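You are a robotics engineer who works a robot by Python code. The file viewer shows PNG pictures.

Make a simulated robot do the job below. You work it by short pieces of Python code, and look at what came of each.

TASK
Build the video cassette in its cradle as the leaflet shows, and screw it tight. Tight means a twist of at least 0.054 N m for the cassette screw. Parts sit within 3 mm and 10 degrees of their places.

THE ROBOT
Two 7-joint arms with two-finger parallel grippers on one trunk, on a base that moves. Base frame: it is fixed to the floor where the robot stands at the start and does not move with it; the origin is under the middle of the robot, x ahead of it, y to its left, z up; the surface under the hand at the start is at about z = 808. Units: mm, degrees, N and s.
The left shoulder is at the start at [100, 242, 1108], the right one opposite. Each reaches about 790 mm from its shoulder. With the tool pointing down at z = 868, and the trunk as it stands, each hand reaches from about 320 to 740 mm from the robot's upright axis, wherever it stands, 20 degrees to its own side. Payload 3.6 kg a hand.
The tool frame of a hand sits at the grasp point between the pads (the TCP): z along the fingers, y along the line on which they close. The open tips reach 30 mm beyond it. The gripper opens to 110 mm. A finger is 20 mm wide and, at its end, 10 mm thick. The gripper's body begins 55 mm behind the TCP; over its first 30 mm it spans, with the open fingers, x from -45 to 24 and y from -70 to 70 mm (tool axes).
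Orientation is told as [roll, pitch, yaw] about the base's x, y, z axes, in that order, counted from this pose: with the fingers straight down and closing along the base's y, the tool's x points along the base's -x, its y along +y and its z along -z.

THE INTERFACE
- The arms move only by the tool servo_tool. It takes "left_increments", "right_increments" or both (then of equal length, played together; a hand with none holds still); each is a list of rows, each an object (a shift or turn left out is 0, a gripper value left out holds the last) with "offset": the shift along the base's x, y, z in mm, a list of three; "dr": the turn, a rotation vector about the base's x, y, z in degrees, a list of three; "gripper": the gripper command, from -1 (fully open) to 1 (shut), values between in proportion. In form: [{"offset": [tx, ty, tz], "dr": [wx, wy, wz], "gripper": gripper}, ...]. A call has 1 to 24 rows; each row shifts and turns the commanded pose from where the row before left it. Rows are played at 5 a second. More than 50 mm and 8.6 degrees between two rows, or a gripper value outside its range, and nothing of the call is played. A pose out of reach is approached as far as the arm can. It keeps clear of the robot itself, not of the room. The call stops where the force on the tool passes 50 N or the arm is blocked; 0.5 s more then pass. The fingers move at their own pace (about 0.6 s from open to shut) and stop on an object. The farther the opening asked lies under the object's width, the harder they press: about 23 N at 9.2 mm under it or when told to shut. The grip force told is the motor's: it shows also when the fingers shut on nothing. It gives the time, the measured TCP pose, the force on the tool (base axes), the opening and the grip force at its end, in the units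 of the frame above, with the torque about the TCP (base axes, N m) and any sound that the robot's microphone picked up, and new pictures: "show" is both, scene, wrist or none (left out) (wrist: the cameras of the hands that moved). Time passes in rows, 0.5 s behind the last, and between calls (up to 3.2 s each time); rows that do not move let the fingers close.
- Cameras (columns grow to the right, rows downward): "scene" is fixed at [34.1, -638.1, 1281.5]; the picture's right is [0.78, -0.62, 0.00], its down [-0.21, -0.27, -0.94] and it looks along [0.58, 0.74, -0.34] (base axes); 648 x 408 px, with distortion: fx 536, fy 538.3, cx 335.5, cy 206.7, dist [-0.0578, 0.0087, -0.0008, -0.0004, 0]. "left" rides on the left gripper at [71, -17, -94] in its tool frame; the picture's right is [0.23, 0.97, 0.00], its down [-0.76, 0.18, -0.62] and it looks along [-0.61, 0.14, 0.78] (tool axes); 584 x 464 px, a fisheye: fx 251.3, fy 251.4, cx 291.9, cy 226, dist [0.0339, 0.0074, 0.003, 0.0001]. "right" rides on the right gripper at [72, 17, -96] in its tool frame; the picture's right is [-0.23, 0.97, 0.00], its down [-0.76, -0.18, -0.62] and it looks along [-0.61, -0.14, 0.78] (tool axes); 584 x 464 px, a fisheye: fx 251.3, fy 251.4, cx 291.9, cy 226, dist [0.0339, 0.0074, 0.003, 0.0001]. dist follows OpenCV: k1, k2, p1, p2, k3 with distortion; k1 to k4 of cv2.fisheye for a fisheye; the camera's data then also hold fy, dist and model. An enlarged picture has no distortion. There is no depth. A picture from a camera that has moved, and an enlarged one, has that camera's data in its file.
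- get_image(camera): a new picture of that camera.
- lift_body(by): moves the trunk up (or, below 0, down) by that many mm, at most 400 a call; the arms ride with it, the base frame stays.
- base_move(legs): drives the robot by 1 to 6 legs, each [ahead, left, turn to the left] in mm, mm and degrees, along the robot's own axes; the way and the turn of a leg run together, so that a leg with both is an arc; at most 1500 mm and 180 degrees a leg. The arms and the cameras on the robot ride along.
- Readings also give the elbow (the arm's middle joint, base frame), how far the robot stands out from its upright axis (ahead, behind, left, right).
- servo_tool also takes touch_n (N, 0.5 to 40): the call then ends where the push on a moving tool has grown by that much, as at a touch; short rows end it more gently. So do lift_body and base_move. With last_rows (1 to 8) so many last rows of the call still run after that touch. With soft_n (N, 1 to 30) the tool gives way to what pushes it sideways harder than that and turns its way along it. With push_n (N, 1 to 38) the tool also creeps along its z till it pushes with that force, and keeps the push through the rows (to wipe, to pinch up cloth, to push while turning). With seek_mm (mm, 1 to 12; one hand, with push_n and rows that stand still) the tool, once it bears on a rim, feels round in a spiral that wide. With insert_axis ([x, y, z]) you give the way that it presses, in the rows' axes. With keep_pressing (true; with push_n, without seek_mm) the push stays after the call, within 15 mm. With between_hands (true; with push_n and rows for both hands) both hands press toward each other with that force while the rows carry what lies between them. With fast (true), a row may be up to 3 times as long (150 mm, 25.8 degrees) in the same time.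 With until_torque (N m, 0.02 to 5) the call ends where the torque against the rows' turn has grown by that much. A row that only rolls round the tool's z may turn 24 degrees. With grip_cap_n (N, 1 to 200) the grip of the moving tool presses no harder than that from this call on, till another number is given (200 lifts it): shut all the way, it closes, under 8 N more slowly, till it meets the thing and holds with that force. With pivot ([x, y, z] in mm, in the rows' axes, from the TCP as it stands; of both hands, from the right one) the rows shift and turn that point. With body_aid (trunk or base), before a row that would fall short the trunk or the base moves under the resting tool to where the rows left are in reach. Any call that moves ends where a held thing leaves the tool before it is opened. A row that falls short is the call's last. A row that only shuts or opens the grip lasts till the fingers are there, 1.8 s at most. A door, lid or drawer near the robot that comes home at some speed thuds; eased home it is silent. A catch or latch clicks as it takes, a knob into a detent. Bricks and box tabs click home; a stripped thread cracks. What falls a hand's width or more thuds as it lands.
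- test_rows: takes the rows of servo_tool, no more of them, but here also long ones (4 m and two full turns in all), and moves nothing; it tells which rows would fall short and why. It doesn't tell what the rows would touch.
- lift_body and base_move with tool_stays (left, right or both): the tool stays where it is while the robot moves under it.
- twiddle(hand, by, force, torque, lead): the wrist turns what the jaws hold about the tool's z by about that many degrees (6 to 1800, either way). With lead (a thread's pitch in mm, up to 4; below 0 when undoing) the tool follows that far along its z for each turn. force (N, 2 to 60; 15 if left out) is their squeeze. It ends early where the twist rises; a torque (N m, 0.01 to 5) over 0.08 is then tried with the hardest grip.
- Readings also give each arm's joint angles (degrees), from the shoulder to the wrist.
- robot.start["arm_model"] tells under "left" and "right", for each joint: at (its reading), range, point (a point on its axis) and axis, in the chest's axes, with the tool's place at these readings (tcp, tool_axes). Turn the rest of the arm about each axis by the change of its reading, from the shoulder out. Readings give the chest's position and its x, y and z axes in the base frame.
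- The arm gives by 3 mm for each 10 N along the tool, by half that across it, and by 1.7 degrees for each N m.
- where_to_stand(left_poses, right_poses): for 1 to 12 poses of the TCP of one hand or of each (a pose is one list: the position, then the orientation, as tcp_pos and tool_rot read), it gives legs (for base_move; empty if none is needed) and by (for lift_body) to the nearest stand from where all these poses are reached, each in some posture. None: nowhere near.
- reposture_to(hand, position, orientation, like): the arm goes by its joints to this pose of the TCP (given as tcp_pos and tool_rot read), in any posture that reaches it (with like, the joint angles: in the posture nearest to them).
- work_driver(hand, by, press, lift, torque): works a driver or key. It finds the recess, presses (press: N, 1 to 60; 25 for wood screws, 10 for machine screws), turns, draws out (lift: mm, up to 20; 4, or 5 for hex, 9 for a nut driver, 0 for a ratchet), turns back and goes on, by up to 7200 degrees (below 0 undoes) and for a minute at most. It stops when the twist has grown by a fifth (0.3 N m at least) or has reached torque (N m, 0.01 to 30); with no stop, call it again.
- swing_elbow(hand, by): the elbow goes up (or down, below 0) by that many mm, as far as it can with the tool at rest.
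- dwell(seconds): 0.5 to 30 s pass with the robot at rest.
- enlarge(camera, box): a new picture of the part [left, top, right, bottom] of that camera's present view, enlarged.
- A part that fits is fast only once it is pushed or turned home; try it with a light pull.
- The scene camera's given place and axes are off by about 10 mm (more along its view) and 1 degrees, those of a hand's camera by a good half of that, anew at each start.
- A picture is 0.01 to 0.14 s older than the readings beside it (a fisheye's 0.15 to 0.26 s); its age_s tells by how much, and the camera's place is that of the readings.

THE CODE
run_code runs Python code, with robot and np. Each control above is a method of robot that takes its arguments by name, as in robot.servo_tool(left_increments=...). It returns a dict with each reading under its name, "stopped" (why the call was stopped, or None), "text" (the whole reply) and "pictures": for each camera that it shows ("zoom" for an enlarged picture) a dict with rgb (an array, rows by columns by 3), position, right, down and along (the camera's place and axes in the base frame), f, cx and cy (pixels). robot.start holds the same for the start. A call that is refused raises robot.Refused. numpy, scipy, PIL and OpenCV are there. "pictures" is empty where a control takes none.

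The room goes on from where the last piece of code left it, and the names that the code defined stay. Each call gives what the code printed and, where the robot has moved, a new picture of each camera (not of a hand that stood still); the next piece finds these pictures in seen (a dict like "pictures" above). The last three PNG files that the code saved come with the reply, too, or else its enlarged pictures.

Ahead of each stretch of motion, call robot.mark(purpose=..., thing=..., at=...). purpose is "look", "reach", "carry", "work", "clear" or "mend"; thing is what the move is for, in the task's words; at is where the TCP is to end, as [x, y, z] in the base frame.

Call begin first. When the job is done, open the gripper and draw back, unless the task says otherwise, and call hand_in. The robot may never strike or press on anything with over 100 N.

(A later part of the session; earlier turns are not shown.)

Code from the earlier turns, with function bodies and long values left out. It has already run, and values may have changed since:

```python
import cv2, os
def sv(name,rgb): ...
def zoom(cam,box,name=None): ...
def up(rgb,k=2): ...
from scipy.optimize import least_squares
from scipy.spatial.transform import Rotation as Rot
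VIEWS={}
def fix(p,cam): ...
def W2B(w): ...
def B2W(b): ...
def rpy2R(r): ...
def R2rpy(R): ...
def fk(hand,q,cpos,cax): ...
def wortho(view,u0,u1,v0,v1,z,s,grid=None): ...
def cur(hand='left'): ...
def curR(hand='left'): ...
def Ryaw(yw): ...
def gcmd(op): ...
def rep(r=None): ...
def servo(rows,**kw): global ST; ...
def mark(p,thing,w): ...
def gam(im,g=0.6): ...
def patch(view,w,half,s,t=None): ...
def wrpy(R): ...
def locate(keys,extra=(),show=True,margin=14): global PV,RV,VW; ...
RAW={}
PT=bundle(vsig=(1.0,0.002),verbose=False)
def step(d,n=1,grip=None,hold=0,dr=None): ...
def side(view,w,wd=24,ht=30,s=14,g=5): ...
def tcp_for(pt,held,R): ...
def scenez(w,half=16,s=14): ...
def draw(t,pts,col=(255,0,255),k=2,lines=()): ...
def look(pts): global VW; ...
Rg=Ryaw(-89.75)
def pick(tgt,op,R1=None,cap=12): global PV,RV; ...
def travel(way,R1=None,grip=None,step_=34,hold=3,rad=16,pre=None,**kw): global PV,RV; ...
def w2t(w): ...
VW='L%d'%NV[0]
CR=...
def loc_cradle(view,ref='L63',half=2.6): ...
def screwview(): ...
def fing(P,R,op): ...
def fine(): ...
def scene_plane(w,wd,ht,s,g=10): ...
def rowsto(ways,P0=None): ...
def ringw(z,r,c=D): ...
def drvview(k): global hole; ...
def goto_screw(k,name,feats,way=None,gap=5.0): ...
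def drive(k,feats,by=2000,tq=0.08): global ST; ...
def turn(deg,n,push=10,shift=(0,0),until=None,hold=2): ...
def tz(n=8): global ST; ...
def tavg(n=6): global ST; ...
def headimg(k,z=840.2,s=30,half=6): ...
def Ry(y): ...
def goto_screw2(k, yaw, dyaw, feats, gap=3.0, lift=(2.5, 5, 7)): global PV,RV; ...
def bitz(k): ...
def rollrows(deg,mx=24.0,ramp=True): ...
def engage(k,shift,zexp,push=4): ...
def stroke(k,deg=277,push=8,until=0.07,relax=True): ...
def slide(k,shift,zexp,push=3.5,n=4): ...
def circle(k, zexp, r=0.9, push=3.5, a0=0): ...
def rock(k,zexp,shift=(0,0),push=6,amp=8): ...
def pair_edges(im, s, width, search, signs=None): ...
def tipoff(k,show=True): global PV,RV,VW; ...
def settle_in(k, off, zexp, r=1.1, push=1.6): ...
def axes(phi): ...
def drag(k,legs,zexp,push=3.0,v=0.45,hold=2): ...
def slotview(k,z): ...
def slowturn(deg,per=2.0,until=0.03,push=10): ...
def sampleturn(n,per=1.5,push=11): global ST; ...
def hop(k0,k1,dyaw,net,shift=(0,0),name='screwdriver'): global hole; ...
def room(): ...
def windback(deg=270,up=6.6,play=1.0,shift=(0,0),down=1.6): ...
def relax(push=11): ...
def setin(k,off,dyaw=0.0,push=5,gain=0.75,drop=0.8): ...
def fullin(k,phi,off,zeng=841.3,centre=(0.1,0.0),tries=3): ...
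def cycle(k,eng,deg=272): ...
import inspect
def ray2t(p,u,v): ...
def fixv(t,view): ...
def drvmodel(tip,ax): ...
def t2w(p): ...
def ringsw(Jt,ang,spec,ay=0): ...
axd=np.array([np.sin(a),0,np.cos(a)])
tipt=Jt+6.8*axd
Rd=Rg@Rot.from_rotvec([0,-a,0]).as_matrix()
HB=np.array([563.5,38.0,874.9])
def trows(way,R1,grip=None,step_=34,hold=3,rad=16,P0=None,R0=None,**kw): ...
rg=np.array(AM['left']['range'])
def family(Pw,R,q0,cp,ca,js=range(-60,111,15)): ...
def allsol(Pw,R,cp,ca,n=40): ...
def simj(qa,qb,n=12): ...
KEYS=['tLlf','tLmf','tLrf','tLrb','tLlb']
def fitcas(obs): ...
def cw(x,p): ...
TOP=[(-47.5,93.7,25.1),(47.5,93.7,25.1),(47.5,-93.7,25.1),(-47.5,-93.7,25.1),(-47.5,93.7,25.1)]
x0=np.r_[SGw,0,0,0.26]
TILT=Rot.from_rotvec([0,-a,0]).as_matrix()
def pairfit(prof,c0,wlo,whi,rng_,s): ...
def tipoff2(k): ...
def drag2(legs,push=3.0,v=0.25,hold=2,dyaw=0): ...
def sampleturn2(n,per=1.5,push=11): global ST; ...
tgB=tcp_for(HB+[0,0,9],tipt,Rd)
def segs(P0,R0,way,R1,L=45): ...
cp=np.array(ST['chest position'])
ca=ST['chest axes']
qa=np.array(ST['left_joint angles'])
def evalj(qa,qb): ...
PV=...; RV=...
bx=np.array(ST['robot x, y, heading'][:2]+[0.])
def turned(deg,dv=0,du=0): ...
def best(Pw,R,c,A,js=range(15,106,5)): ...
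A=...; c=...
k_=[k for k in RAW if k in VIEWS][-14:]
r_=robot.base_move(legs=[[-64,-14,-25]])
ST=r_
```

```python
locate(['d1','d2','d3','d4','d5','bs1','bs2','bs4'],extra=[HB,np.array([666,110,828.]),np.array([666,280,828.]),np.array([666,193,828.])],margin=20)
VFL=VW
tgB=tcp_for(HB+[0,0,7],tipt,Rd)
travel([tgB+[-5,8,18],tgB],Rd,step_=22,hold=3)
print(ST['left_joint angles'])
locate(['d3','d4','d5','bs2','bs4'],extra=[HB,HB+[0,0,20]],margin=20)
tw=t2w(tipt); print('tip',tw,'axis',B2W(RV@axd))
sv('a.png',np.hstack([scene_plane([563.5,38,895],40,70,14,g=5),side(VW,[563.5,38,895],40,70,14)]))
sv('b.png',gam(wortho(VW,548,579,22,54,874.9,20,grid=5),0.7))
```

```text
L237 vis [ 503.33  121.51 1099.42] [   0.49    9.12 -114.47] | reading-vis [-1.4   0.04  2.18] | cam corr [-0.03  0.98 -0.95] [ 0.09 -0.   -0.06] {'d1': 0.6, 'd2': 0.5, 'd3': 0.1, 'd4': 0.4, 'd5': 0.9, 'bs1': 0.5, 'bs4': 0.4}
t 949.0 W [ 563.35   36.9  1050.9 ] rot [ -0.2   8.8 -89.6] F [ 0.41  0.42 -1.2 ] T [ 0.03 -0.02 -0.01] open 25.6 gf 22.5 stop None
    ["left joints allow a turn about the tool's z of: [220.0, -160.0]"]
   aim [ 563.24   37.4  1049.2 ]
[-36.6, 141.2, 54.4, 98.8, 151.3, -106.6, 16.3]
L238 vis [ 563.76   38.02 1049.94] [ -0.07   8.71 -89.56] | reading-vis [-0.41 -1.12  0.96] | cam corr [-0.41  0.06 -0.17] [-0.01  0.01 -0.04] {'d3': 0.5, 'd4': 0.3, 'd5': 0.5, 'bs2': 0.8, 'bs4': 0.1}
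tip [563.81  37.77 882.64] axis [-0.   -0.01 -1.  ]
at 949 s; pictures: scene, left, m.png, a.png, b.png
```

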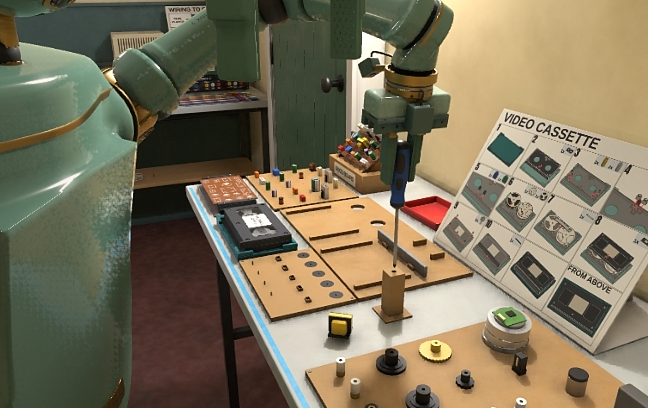

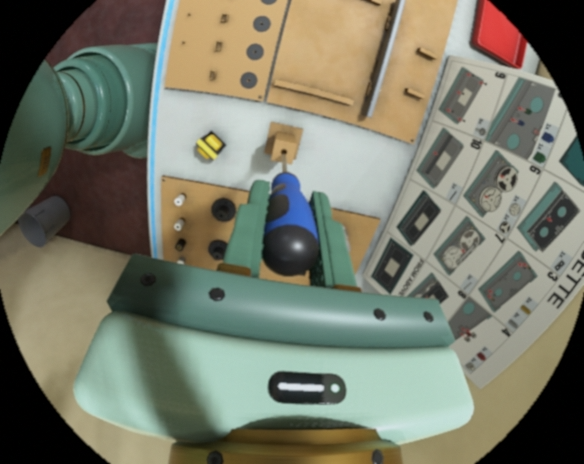

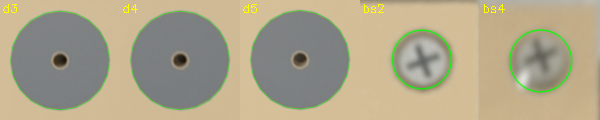

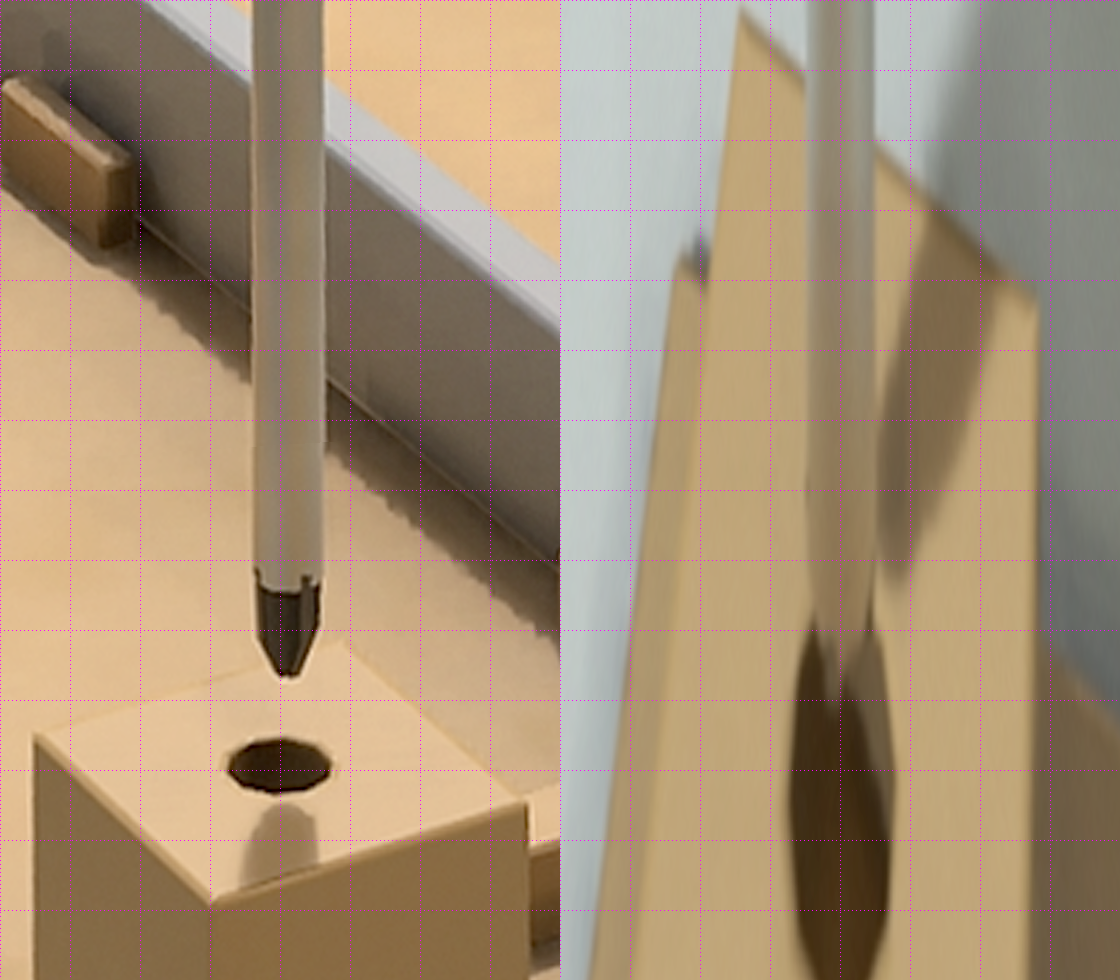

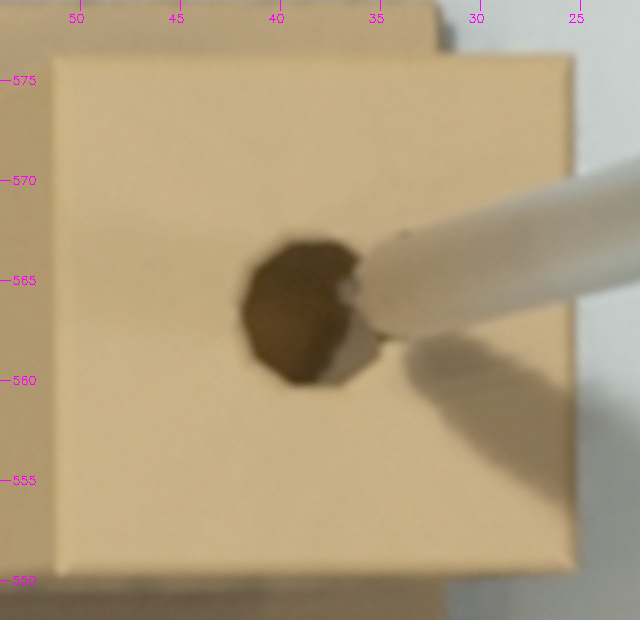

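```python
mark('carry','screwdriver',tgB-[0,0,78])
rows=step([-0.22,0.5,-3],1)+step([0,0,-12],3)+step([0,0,-56],8)+step([0,0,-7.6],4,hold=1)
print(robot.test_rows(left_increments=rows)['text'])
servo(rows,touch_n=4)
sv('a.png',scene_plane([563.5,38,930],70,180,5,g=10)); print(ST['left_joint angles'])
```

```text
every row is in reach
t 953.5 W [563.8   37.95 972.3 ] rot [ -0.2   8.8 -89.7] F [-0.26 -0.59 -0.6 ] T [-0.01  0.02  0.02] open 25.6 gf 22.6 stop None
    ["left joints allow a turn about the tool's z of: [200.0, -160.0]"]
[-47.5, 138.5, 56.8, 102.8, 138.4, -99.3, 17.8]
at 954 s; pictures: scene, left, a.png
```

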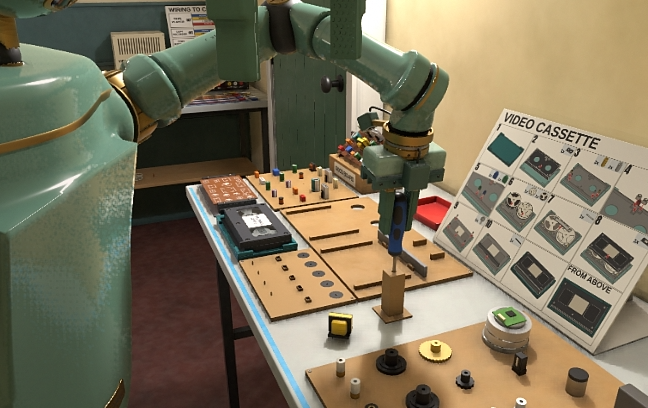

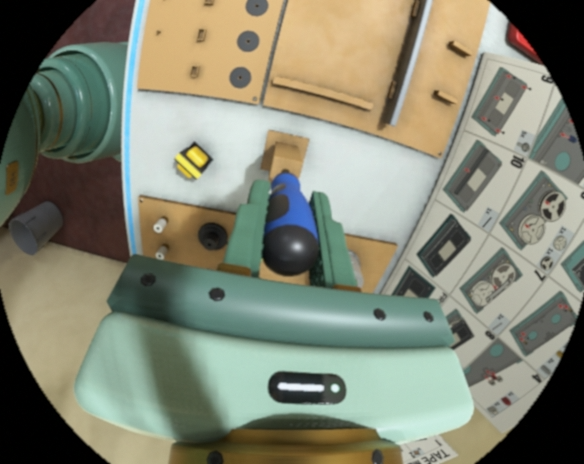

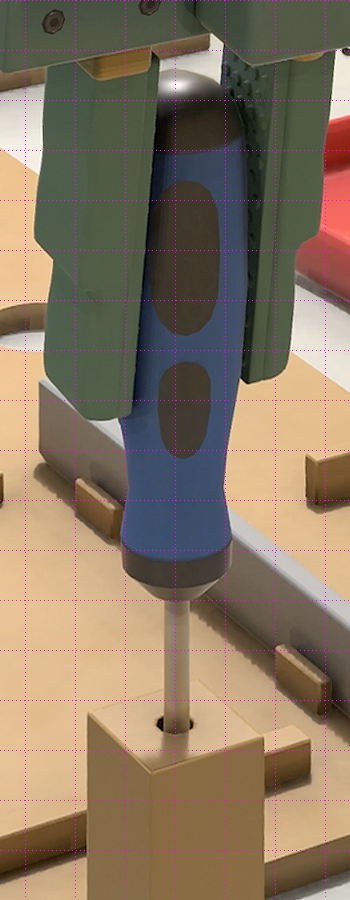

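```python
z1=zoom('scene',[500,225,590,305]); z2=zoom('scene',[535,255,625,335])
sv('a.png',np.vstack([up(gam(z1['rgb'],0.8),2),up(gam(z2['rgb'],0.8),2)]))
z3=zoom('left',[395,120,505,230]); 
z4=zoom('scene',[395,245,455,285])
sv('b.png',np.hstack([gam(z3['rgb'],0.8),cv2.resize(gam(z4['rgb'],0.8),(921,584),interpolation=cv2.INTER_CUBIC)]))
sv('c.png',gam(wortho(VFL,645,690,95,295,828.7,6,grid=10),0.8))
```

```text
at 954 s; pictures: a.png, b.png, c.png
```

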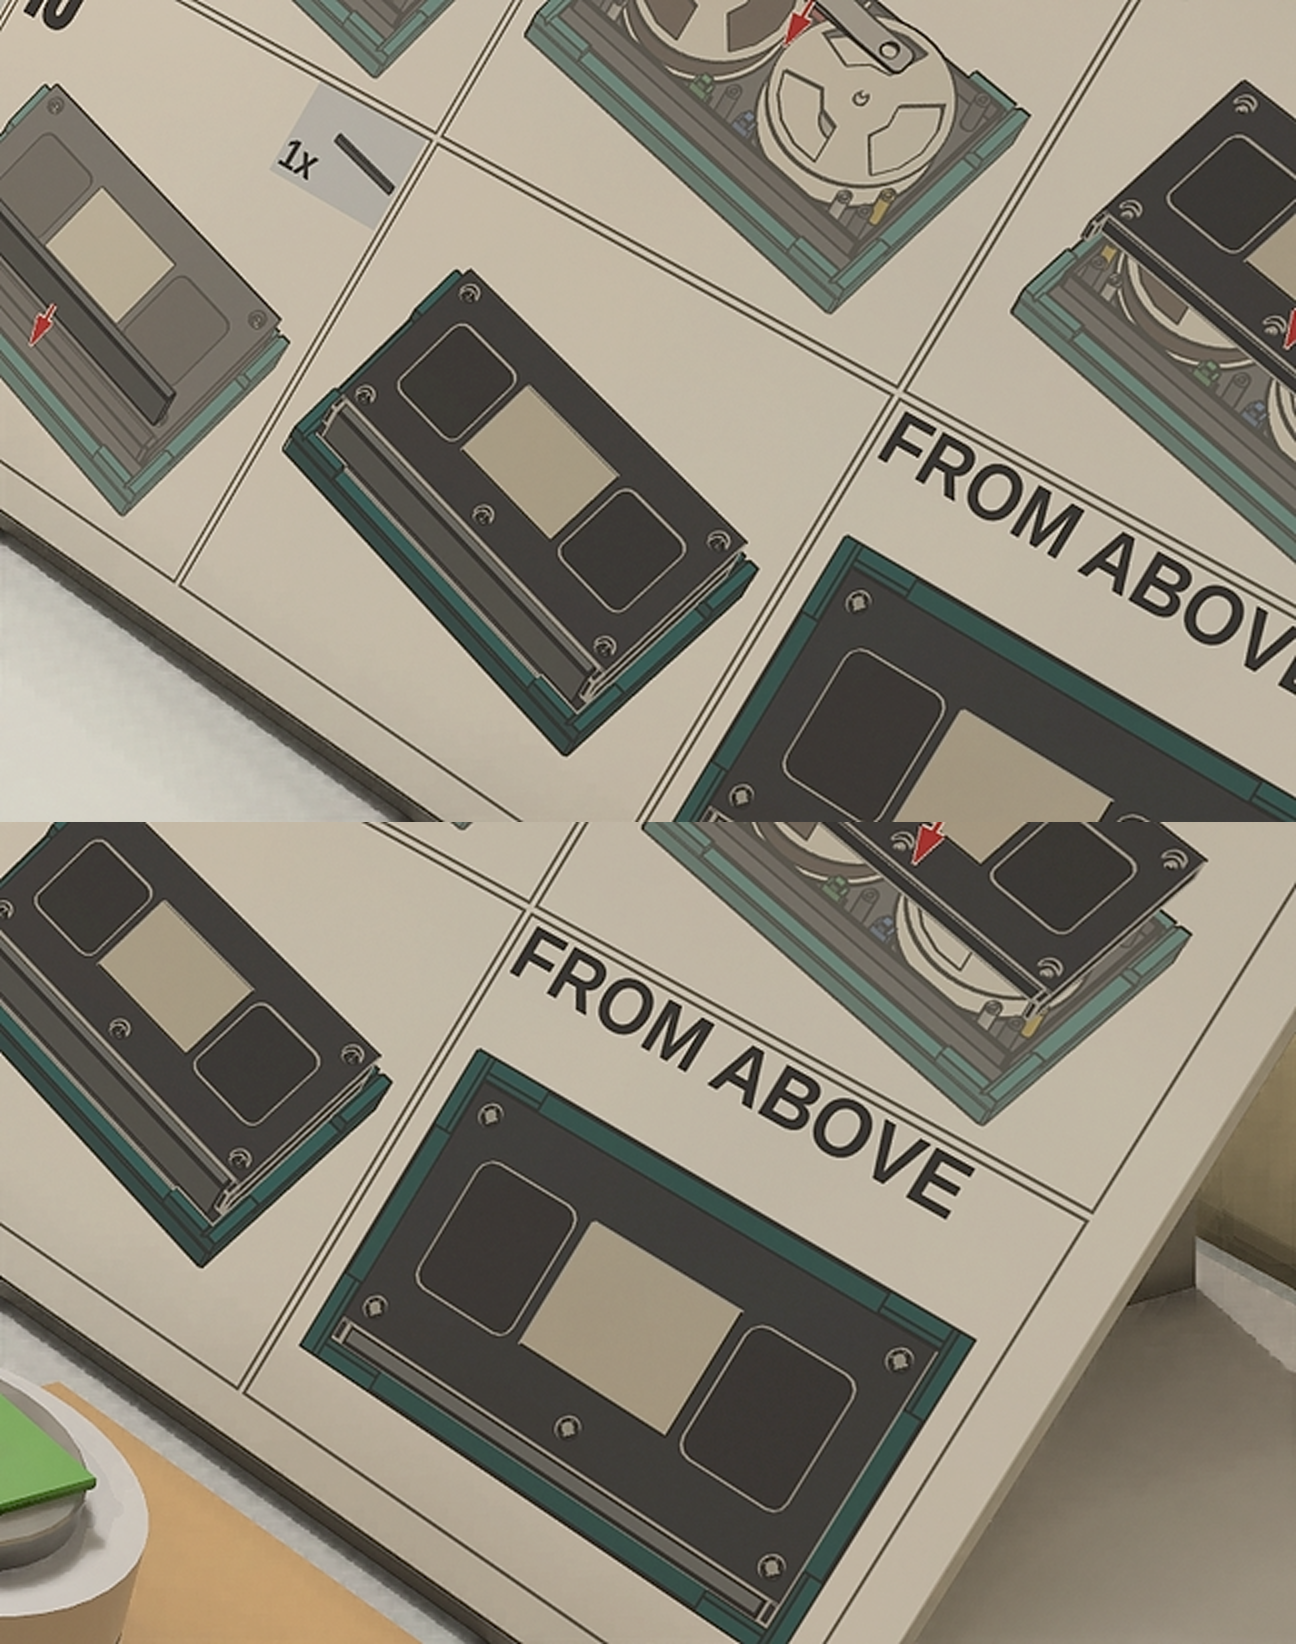

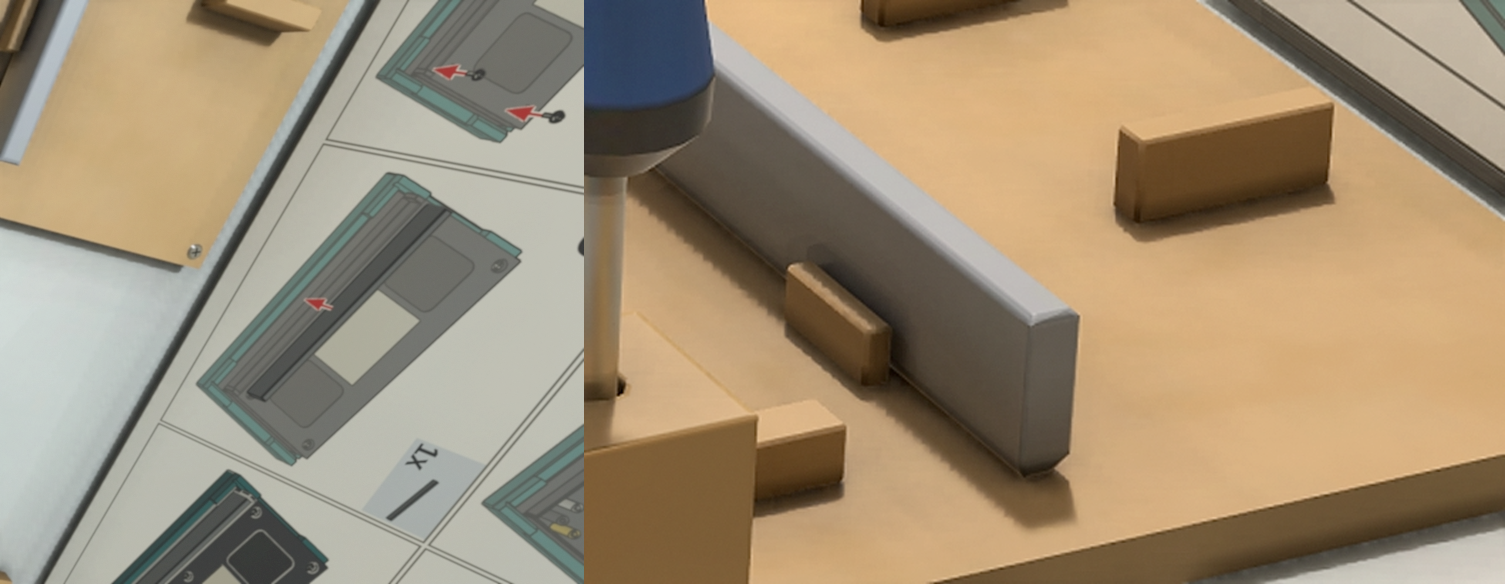

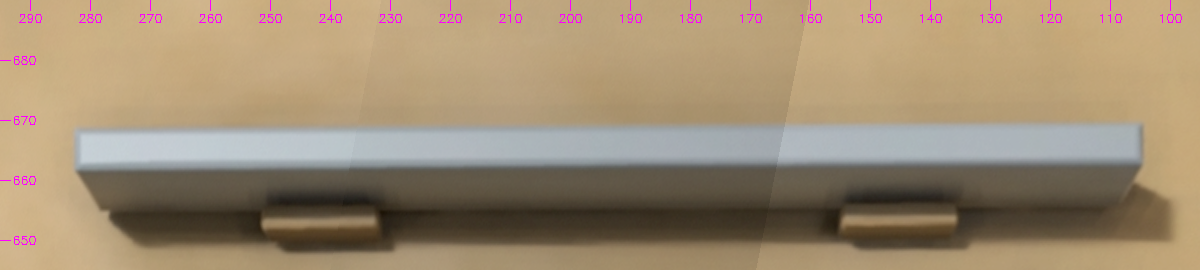

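```python
PV=np.array([563.54,38.5,971.5]); RV=rpy2R(ST['left_tool_rot'])
FL=np.array([665.8,193.4,828.7]); Rf=Ryaw(-89.7)
mark('clear','screwdriver',[568,115,982])
servo([{'gripper':gcmd(50)}])
hv=FL+[0,0,30+16]
mark('reach','flap',FL+[0,0,25.5])
rows=trows([PV+[0,45,8],PV+[10,90,8],hv+[-25,-8,45],hv],Rf,step_=34,hold=3,rad=25)
rows[5]['gripper']=gcmd(24)
tr=robot.test_rows(left_increments=rows)['text']; print(tr,len(rows)); print(np.cumsum([B2W(r_['offset']) for r_ in rows],0)[:7].round(0))
assert 'every row' in tr
servo(rows); PV=hv.copy(); RV=Rf; print(ST['left_joint angles'])
locate(['d1','d2','d3','bs3','n2'],extra=[FL+[0,dv,0] for dv in (-89,-45,0,45,89)],margin=20)
sv('a.png',gam(wortho(VW,650,682,95,295,828.7,6,grid=10),0.8))
sv('b.png',np.hstack([gam(wortho(VW,655,677,270,292,828.7,26,grid=2),0.8),scenez(FL+[0,0,8],half=20,s=14.3)[:572]]))
```

```text
t 954.0 W [563.46  38.06 972.7 ] rot [ -0.2   8.8 -89.7] F [-0.08  0.29 -0.3 ] T [-0.01  0.02  0.04] open 50.2 gf 0.2 stop None
    ["left joints allow a turn about the tool's z of: [200.0, -160.0]"]
every row is in reach 15
[[  0.   6.   1.]
 [  0.  25.   4.]
 [  3.  56.   8.]
 [ 12.  86.   5.]
 [ 30. 107. -10.]
 [ 51. 125. -28.]
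 [ 71. 141. -47.]]
t 957.3 W [665.33 192.66 876.3 ] rot [  0.2   0.2 -89.7] F [-0.74 -0.71  0.4 ] T [-0.02 -0.01 -0.01] open 24.3 gf 0.0 stop None
    ["left joints allow a turn about the tool's z of: [150.0, -220.0]"]
[-53.2, 121.5, 43.7, 86.5, 127.3, -78.5, -23.3]
L239 vis [666.06 191.9  875.31] [  0.19   0.1  -89.7 ] | reading-vis [-0.72  0.76  0.99] | cam corr [1.21 0.12 0.17] [-0.04 -0.03 -0.03] {'d1': 0.5, 'd2': 0.6, 'd3': 0.5}
at 957 s; pictures: scene, left, m.png, a.png, b.png
```

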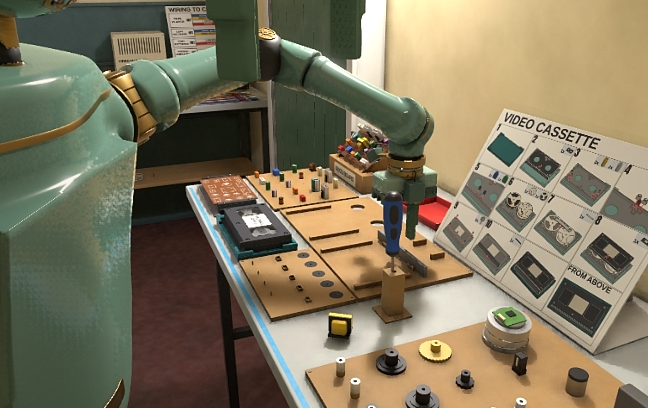

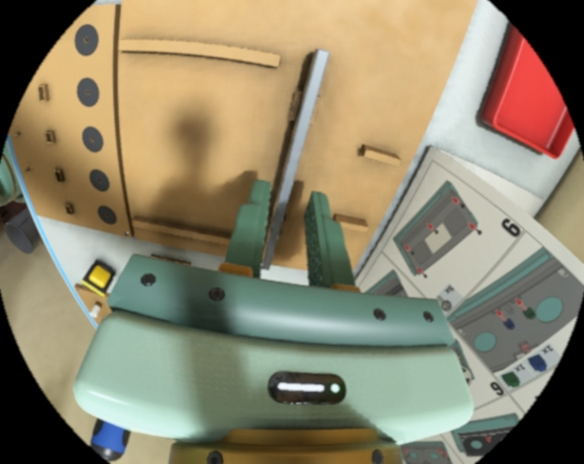

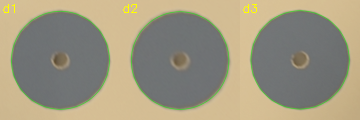

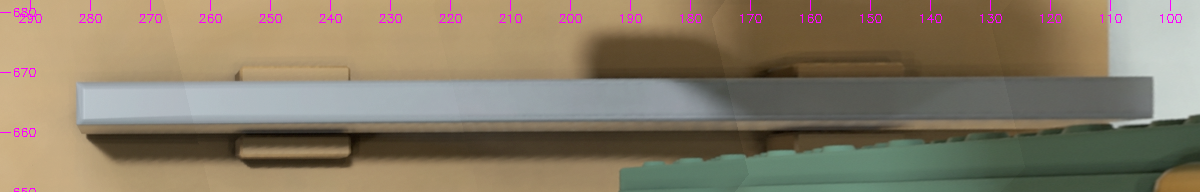

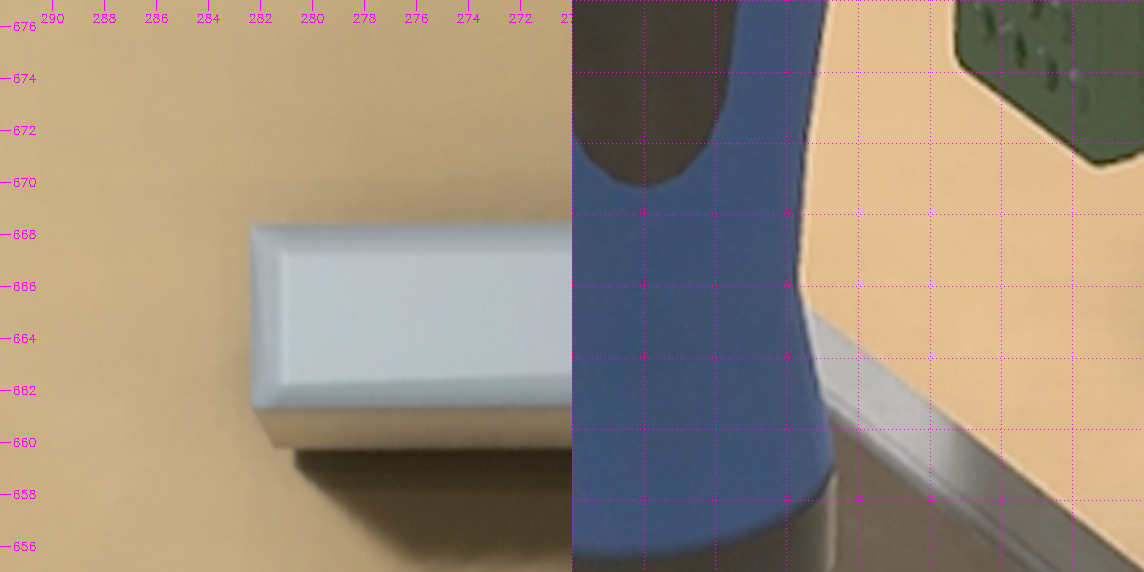

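```python
z4f=fix(zoom('scene',[395,245,455,285]),'scene')
def flapbox(c,L,H,T=7.0,yaw=0.3):
    R=Rot.from_euler('z',yaw,degrees=True).as_matrix()
    top=[np.array(c)+R@[a_*T/2,b_*L/2,0] for a_,b_ in [(-1,-1),(1,-1),(1,1),(-1,1),(-1,-1)]]
    end=[top[0],top[1],top[1]-[0,0,H],top[0]-[0,0,H],top[0]]
    return [top,end,[top[0]-[0,0,H],top[3]-[0,0,H],top[3]]]
L=flapbox([665.2,193.5,830.0],177.5,21.7)
sv('a.png',draw(z4f,[],k=2,lines=L)[200:,250:1000])
ims=[]
for v_ in (VFL,VW):
    for w in ([665.6,108,830.],[664.8,279,830.]):
        im=gam(wortho(v_,w[0]-8,w[0]+8,w[1]-8,w[1]+8,830.0,18,grid=2),0.8); ims.append(im)
sv('b.png',np.hstack(ims))
```

```text
at 957 s; pictures: a.png, b.png
```

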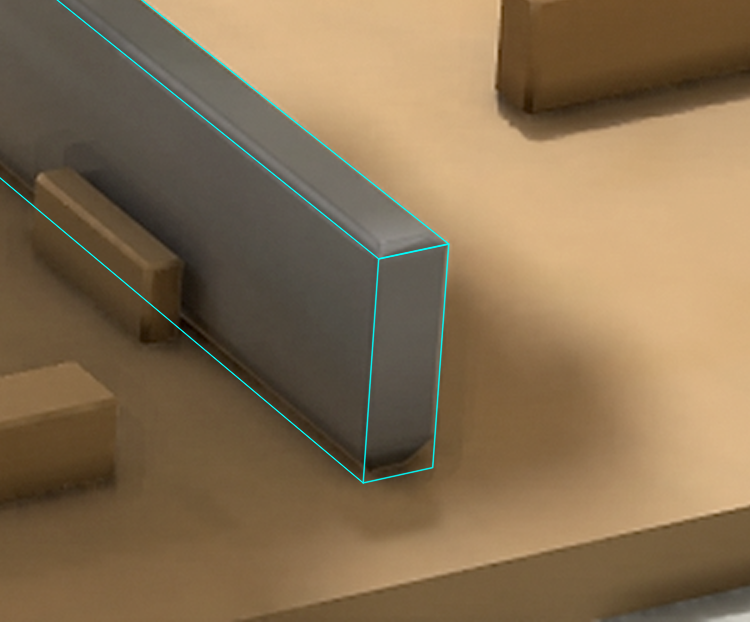

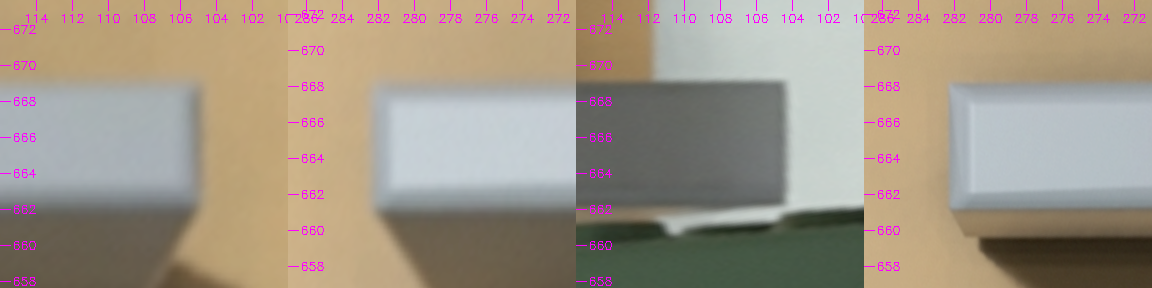

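```python
FL=np.array([665.2,193.5,830.3]); Rf=Ryaw(-89.67)
pick(FL+[0,0,25.0],0,Rf,cap=20)
robot.dwell(seconds=0.5)
locate(['d1','d2','d3'],extra=[FL+[0,dv,0] for dv in (-89,-45,0,45,89)],margin=20,show=False)
print('flap top centre in tool',w2t(FL))
sv('a.png',gam(wortho(VW,650,682,95,295,830.0,6,grid=10),0.8))
z5=fix(zoom('scene',[375,225,445,270]),'scene'); sv('b.png',draw(z5,[t2w([0,13.5,30]),t2w([-10,13.5,30])],k=2,lines=flapbox(FL,177.4,22)))
```

```text
pick move [ -0.86   1.6  -20.01]
t 959.5 W [663.35 193.89 855.4 ] rot [  0.   -0.1 -89.7] F [-0.82 -0.42  0.1 ] T [0.04 0.   0.02] open 6.0 gf 21.7 stop None
    ["left joints allow a turn about the tool's z of: [150.0, -220.0]"]
L240 vis [664.6  194.62 855.37] [ -0.07  -0.01 -89.68] | reading-vis [-1.25 -0.73  0.03] | cam corr [-0.    0.19  0.36] [-0.05  0.03 -0.07] {'d1': 0.4, 'd2': 0.5, 'd3': 0.8}
flap top centre in tool [-1.12  0.62 25.07]
at 960 s; pictures: scene, left, a.png, b.png
```

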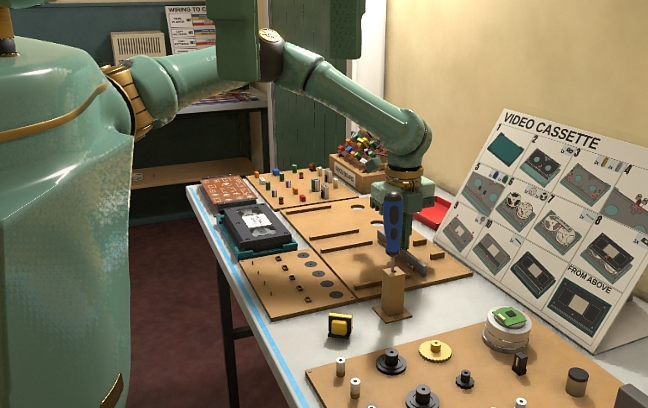

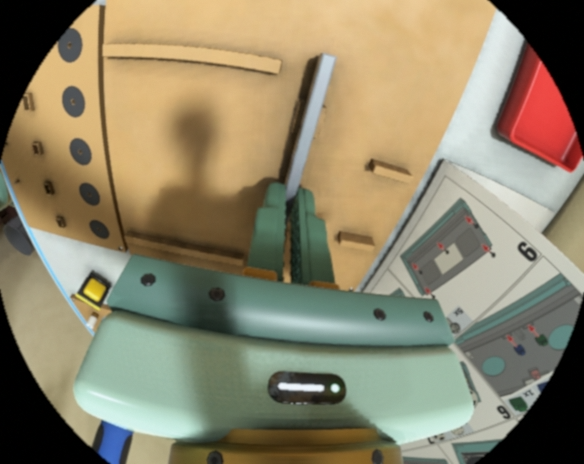

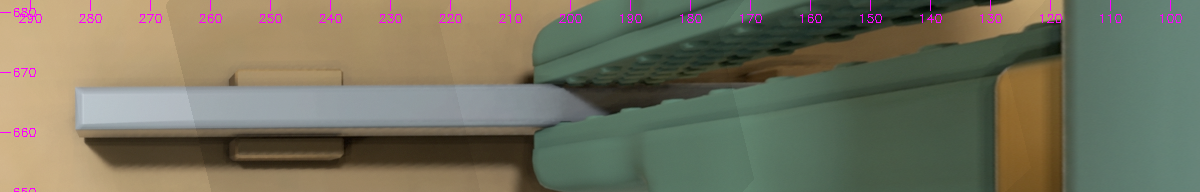

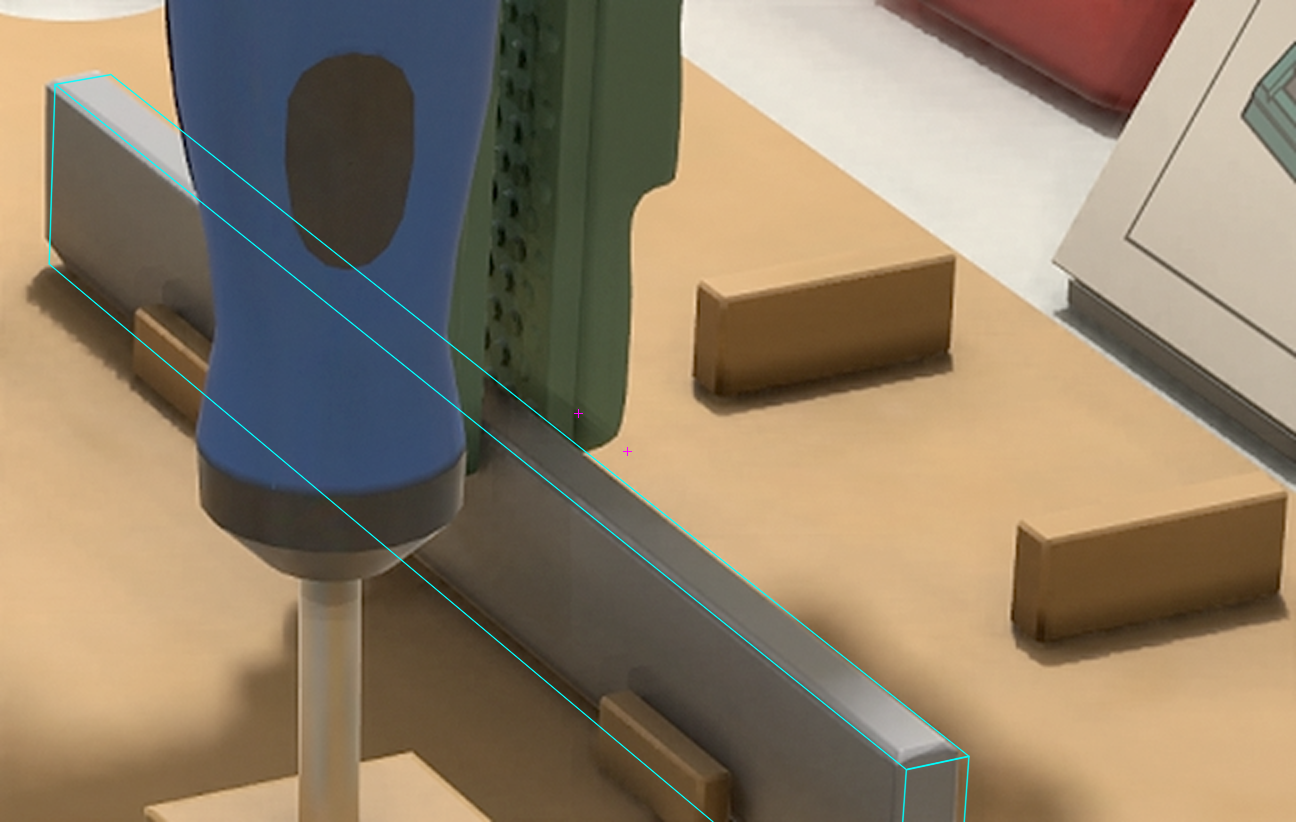

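```python
FT=np.array([-1.12,0.0,25.07])   # flap's top centre in the tool
site=cw(x0,(-51.6,0,24.0)); Rs=Ryaw(-89.74); print(site)
hv=tcp_for(site+[0,0,30],FT,Rs); print(hv)
mark('carry','flap',tcp_for(site+[0,0,7],FT,Rs))
way=[PV+[0,0,22],PV+[-40,30,62],hv+[40,-30,28],hv+[0,0,8],hv]
rows=step([0,0,5],1)+trows(way,Rs,step_=32,hold=3,rad=22,P0=PV+[0,0,5])
tr=robot.test_rows(left_increments=rows)['text']; print(tr,len(rows))
rows2=rows[:-3]+step([0,0,-25],1); print(robot.test_rows(left_increments=rows2)['text'])
if 'every row' in tr:
    servo(rows); PV=hv.copy(); RV=Rs; print(ST['left_joint angles'])
```

```text
[389.05 407.09 836.32]
[389.05 408.21 891.39]
every row is in reach 22
every row is in reach
t 964.4 W [388.51 407.4  891.6 ] rot [  0.   -0.1 -89.7] F [-0.72 -0.81 -0.1 ] T [ 0.01 -0.02 -0.02] open 6.0 gf 21.9 stop None
    ["left joints allow a turn about the tool's z of: [170.0, -200.0]"]
[-43.3, 40.4, 69.0, 132.6, 127.6, -141.5, -15.2]
at 964 s; pictures: scene, left
```

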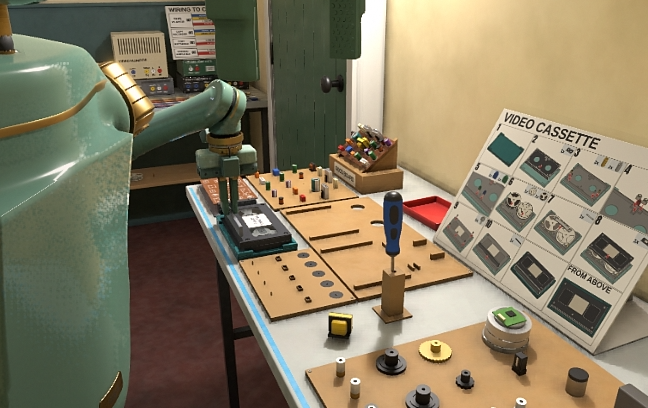

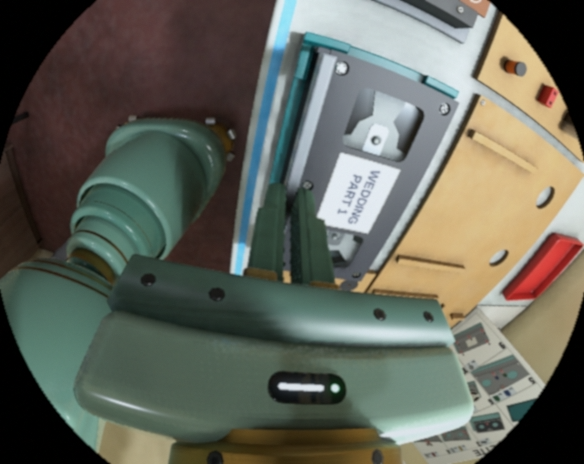

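```python
look([PT[k] for k in KEYS]+[np.array(v) for v in CR.values()]+[np.array([389,495,866.]),np.array([389,450,866.]),np.array([389,420,866.]),np.array([389,497,837.]),np.array([441,452,835.]),np.array([441,362,835.])])
PV,RV=loc_cradle(VW); print(PV,wrpy(RV))
ims=[]
for k in ('tLlf','tLlb','tLmf','tLrb'):
    im=gam(patch(VW,PT[k],7,20),0.7).copy(); cv2.circle(im,(140*16,140*16),int(4.6*20*16),(0,255,0),1,cv2.LINE_AA,4); ims.append(im)
sv('a.png',np.hstack(ims))
sv('b.png',np.hstack([gam(wortho(VW,376,406,480,510,837.4,20,grid=2),0.7),gam(wortho(VW,376,406,480,510,866.0,20,grid=2),0.7)]))
z6=fix(zoom('scene',[212,200,284,250]),'scene')
fc=t2w(FT); print('flap top centre',fc)
sv('c.png',draw(z6,[],k=2,lines=flapbox(fc,177.4,22,yaw=wrpy(RV)[2]+90)+[cw(x0,TOP)]))
```

```text
k1 (array([-1.03, -0.53,  0.  ]), 0.97); k2 (array([-1.02, -0.45,  0.  ]), 0.77); k3 (array([-1.  , -0.59,  0.  ]), 0.87); k4 (array([-0.87, -0.68,  0.  ]), 0.89); k5 (array([-0.8 , -0.61,  0.  ]), 0.59); k6 None; {'k1': 0.2, 'k2': 0.6, 'k3': 0.4, 'k4': 0.5}
[389.89 408.06 890.99] [ -0.03  -0.09 -89.7 ]
flap top centre [389.88 406.9  865.92]
at 964 s; pictures: a.png, b.png, c.png
```

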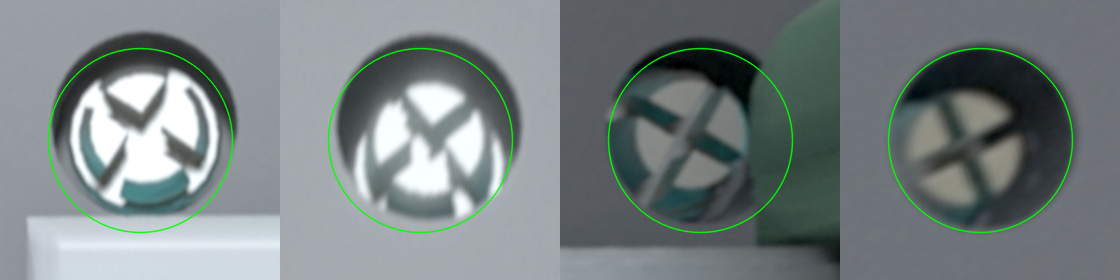

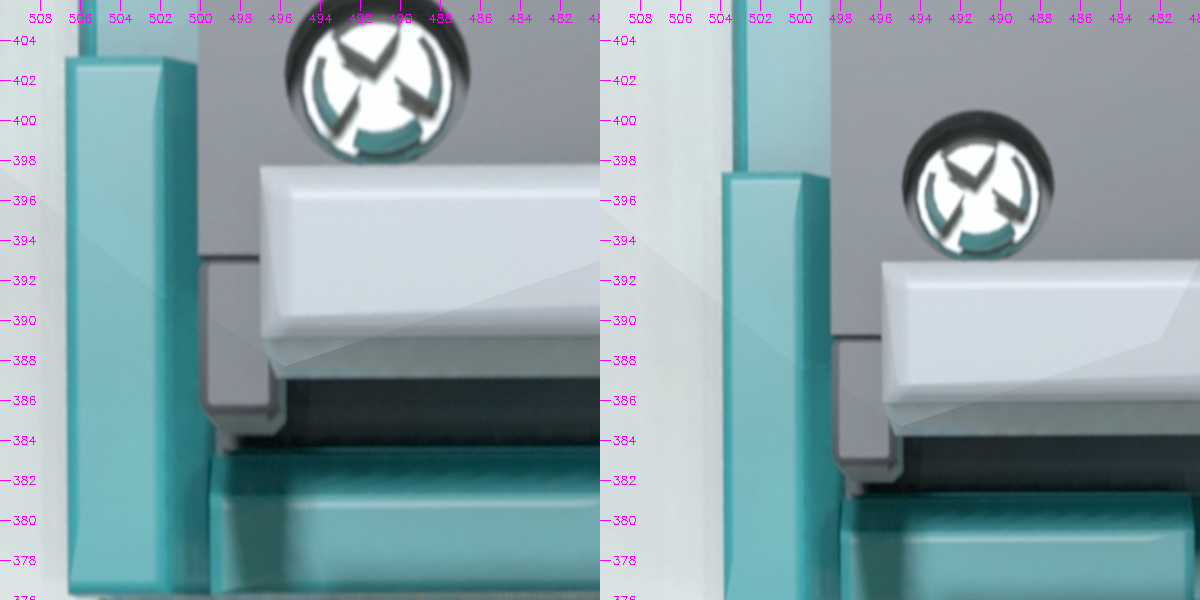

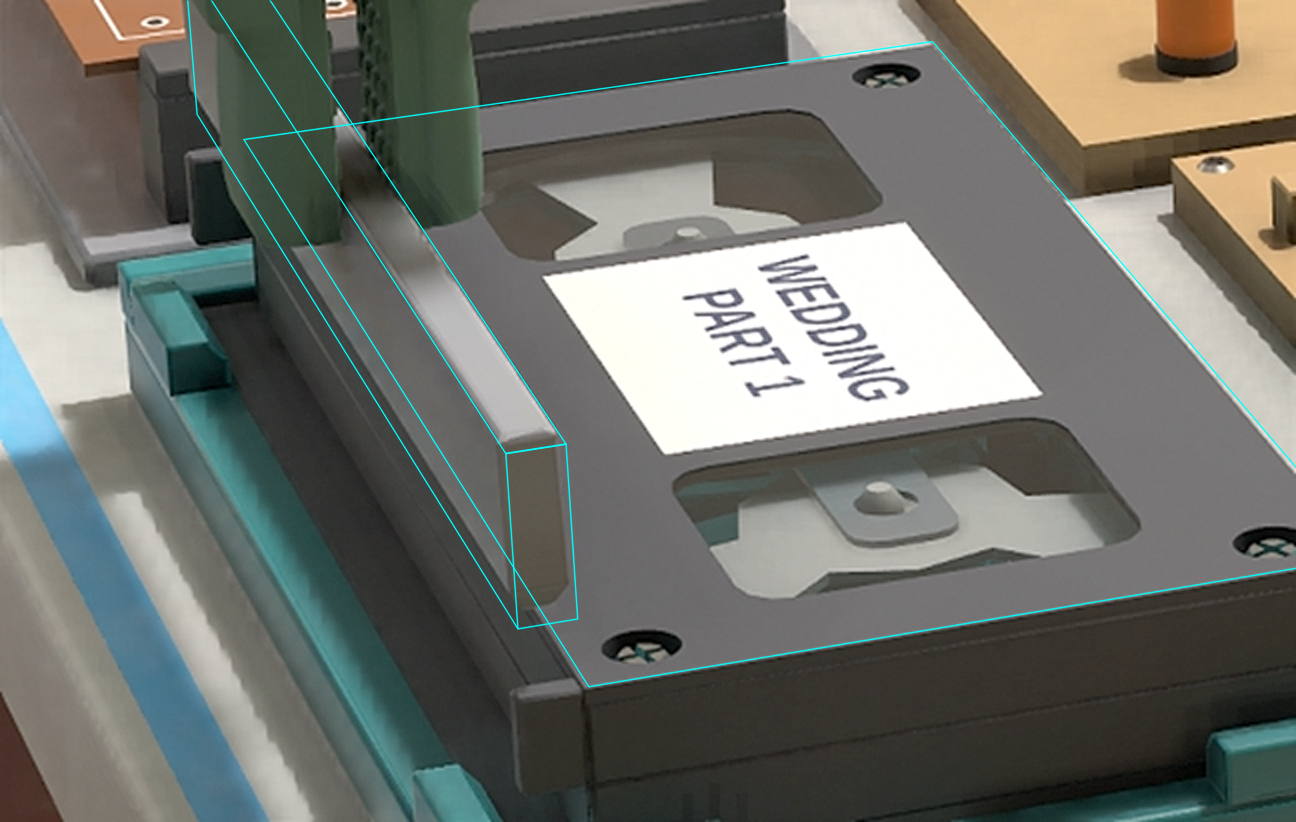

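```python
servo(step([-0.7,-0.25,-3.0],1)+step([0,0,-2.0],1,hold=3))
def flapcheck():
    global PV,RV
    look([PT['tLlf'],PT['tLmf']]+[np.array(CR[k]) for k in ('k1','k2','k3','k4','k5')]+[t2w(FT+[88,0,0]),t2w(FT+[50,0,0]),np.array([389,497,837.])])
    PV,RV=loc_cradle(VW); fc=t2w(FT); print(PV,wrpy(RV),'flap top',fc)
    sv('b.png',np.hstack([gam(wortho(VW,380,400,486,506,837.4,30,grid=1),0.7),gam(wortho(VW,380,400,486,506,fc[2]-0.3,30,grid=1),0.7)]))
    z6=fix(zoom('scene',[222,222,272,254]),'scene')
    sv('c.png',draw(z6,[],k=2,lines=flapbox(fc,177.4,22,yaw=wrpy(RV)[2]+90)[1:2]+[cw(x0,TOP)]))
flapcheck()
```

```text
t 965.5 W [387.66 405.52 887.  ] rot [  0.   -0.1 -89.7] F [-0.52  0.38 -0.5 ] T [-0.02 -0.04 -0.01] open 6.0 gf 22.0 stop None
    ["left joints allow a turn about the tool's z of: [170.0, -200.0]"]
k1 (array([-1.13,  0.15,  0.  ]), 0.97); k2 (array([-1.04,  0.29,  0.  ]), 0.78); k3 (array([-0.78,  0.2 ,  0.  ]), 0.89); k4 (array([-0.53,  0.16,  0.  ]), 0.91); k5 (array([-0.68,  0.35,  0.  ]), 0.57); k6 None; {'k1': 0.4, 'k2': 0.6, 'k3': 0.4, 'k4': 0.5}
[389.56 406.97 886.73] [ -0.    -0.2  -89.75] flap top [389.57 405.77 861.66]
at 966 s; pictures: scene, left, b.png, c.png
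```

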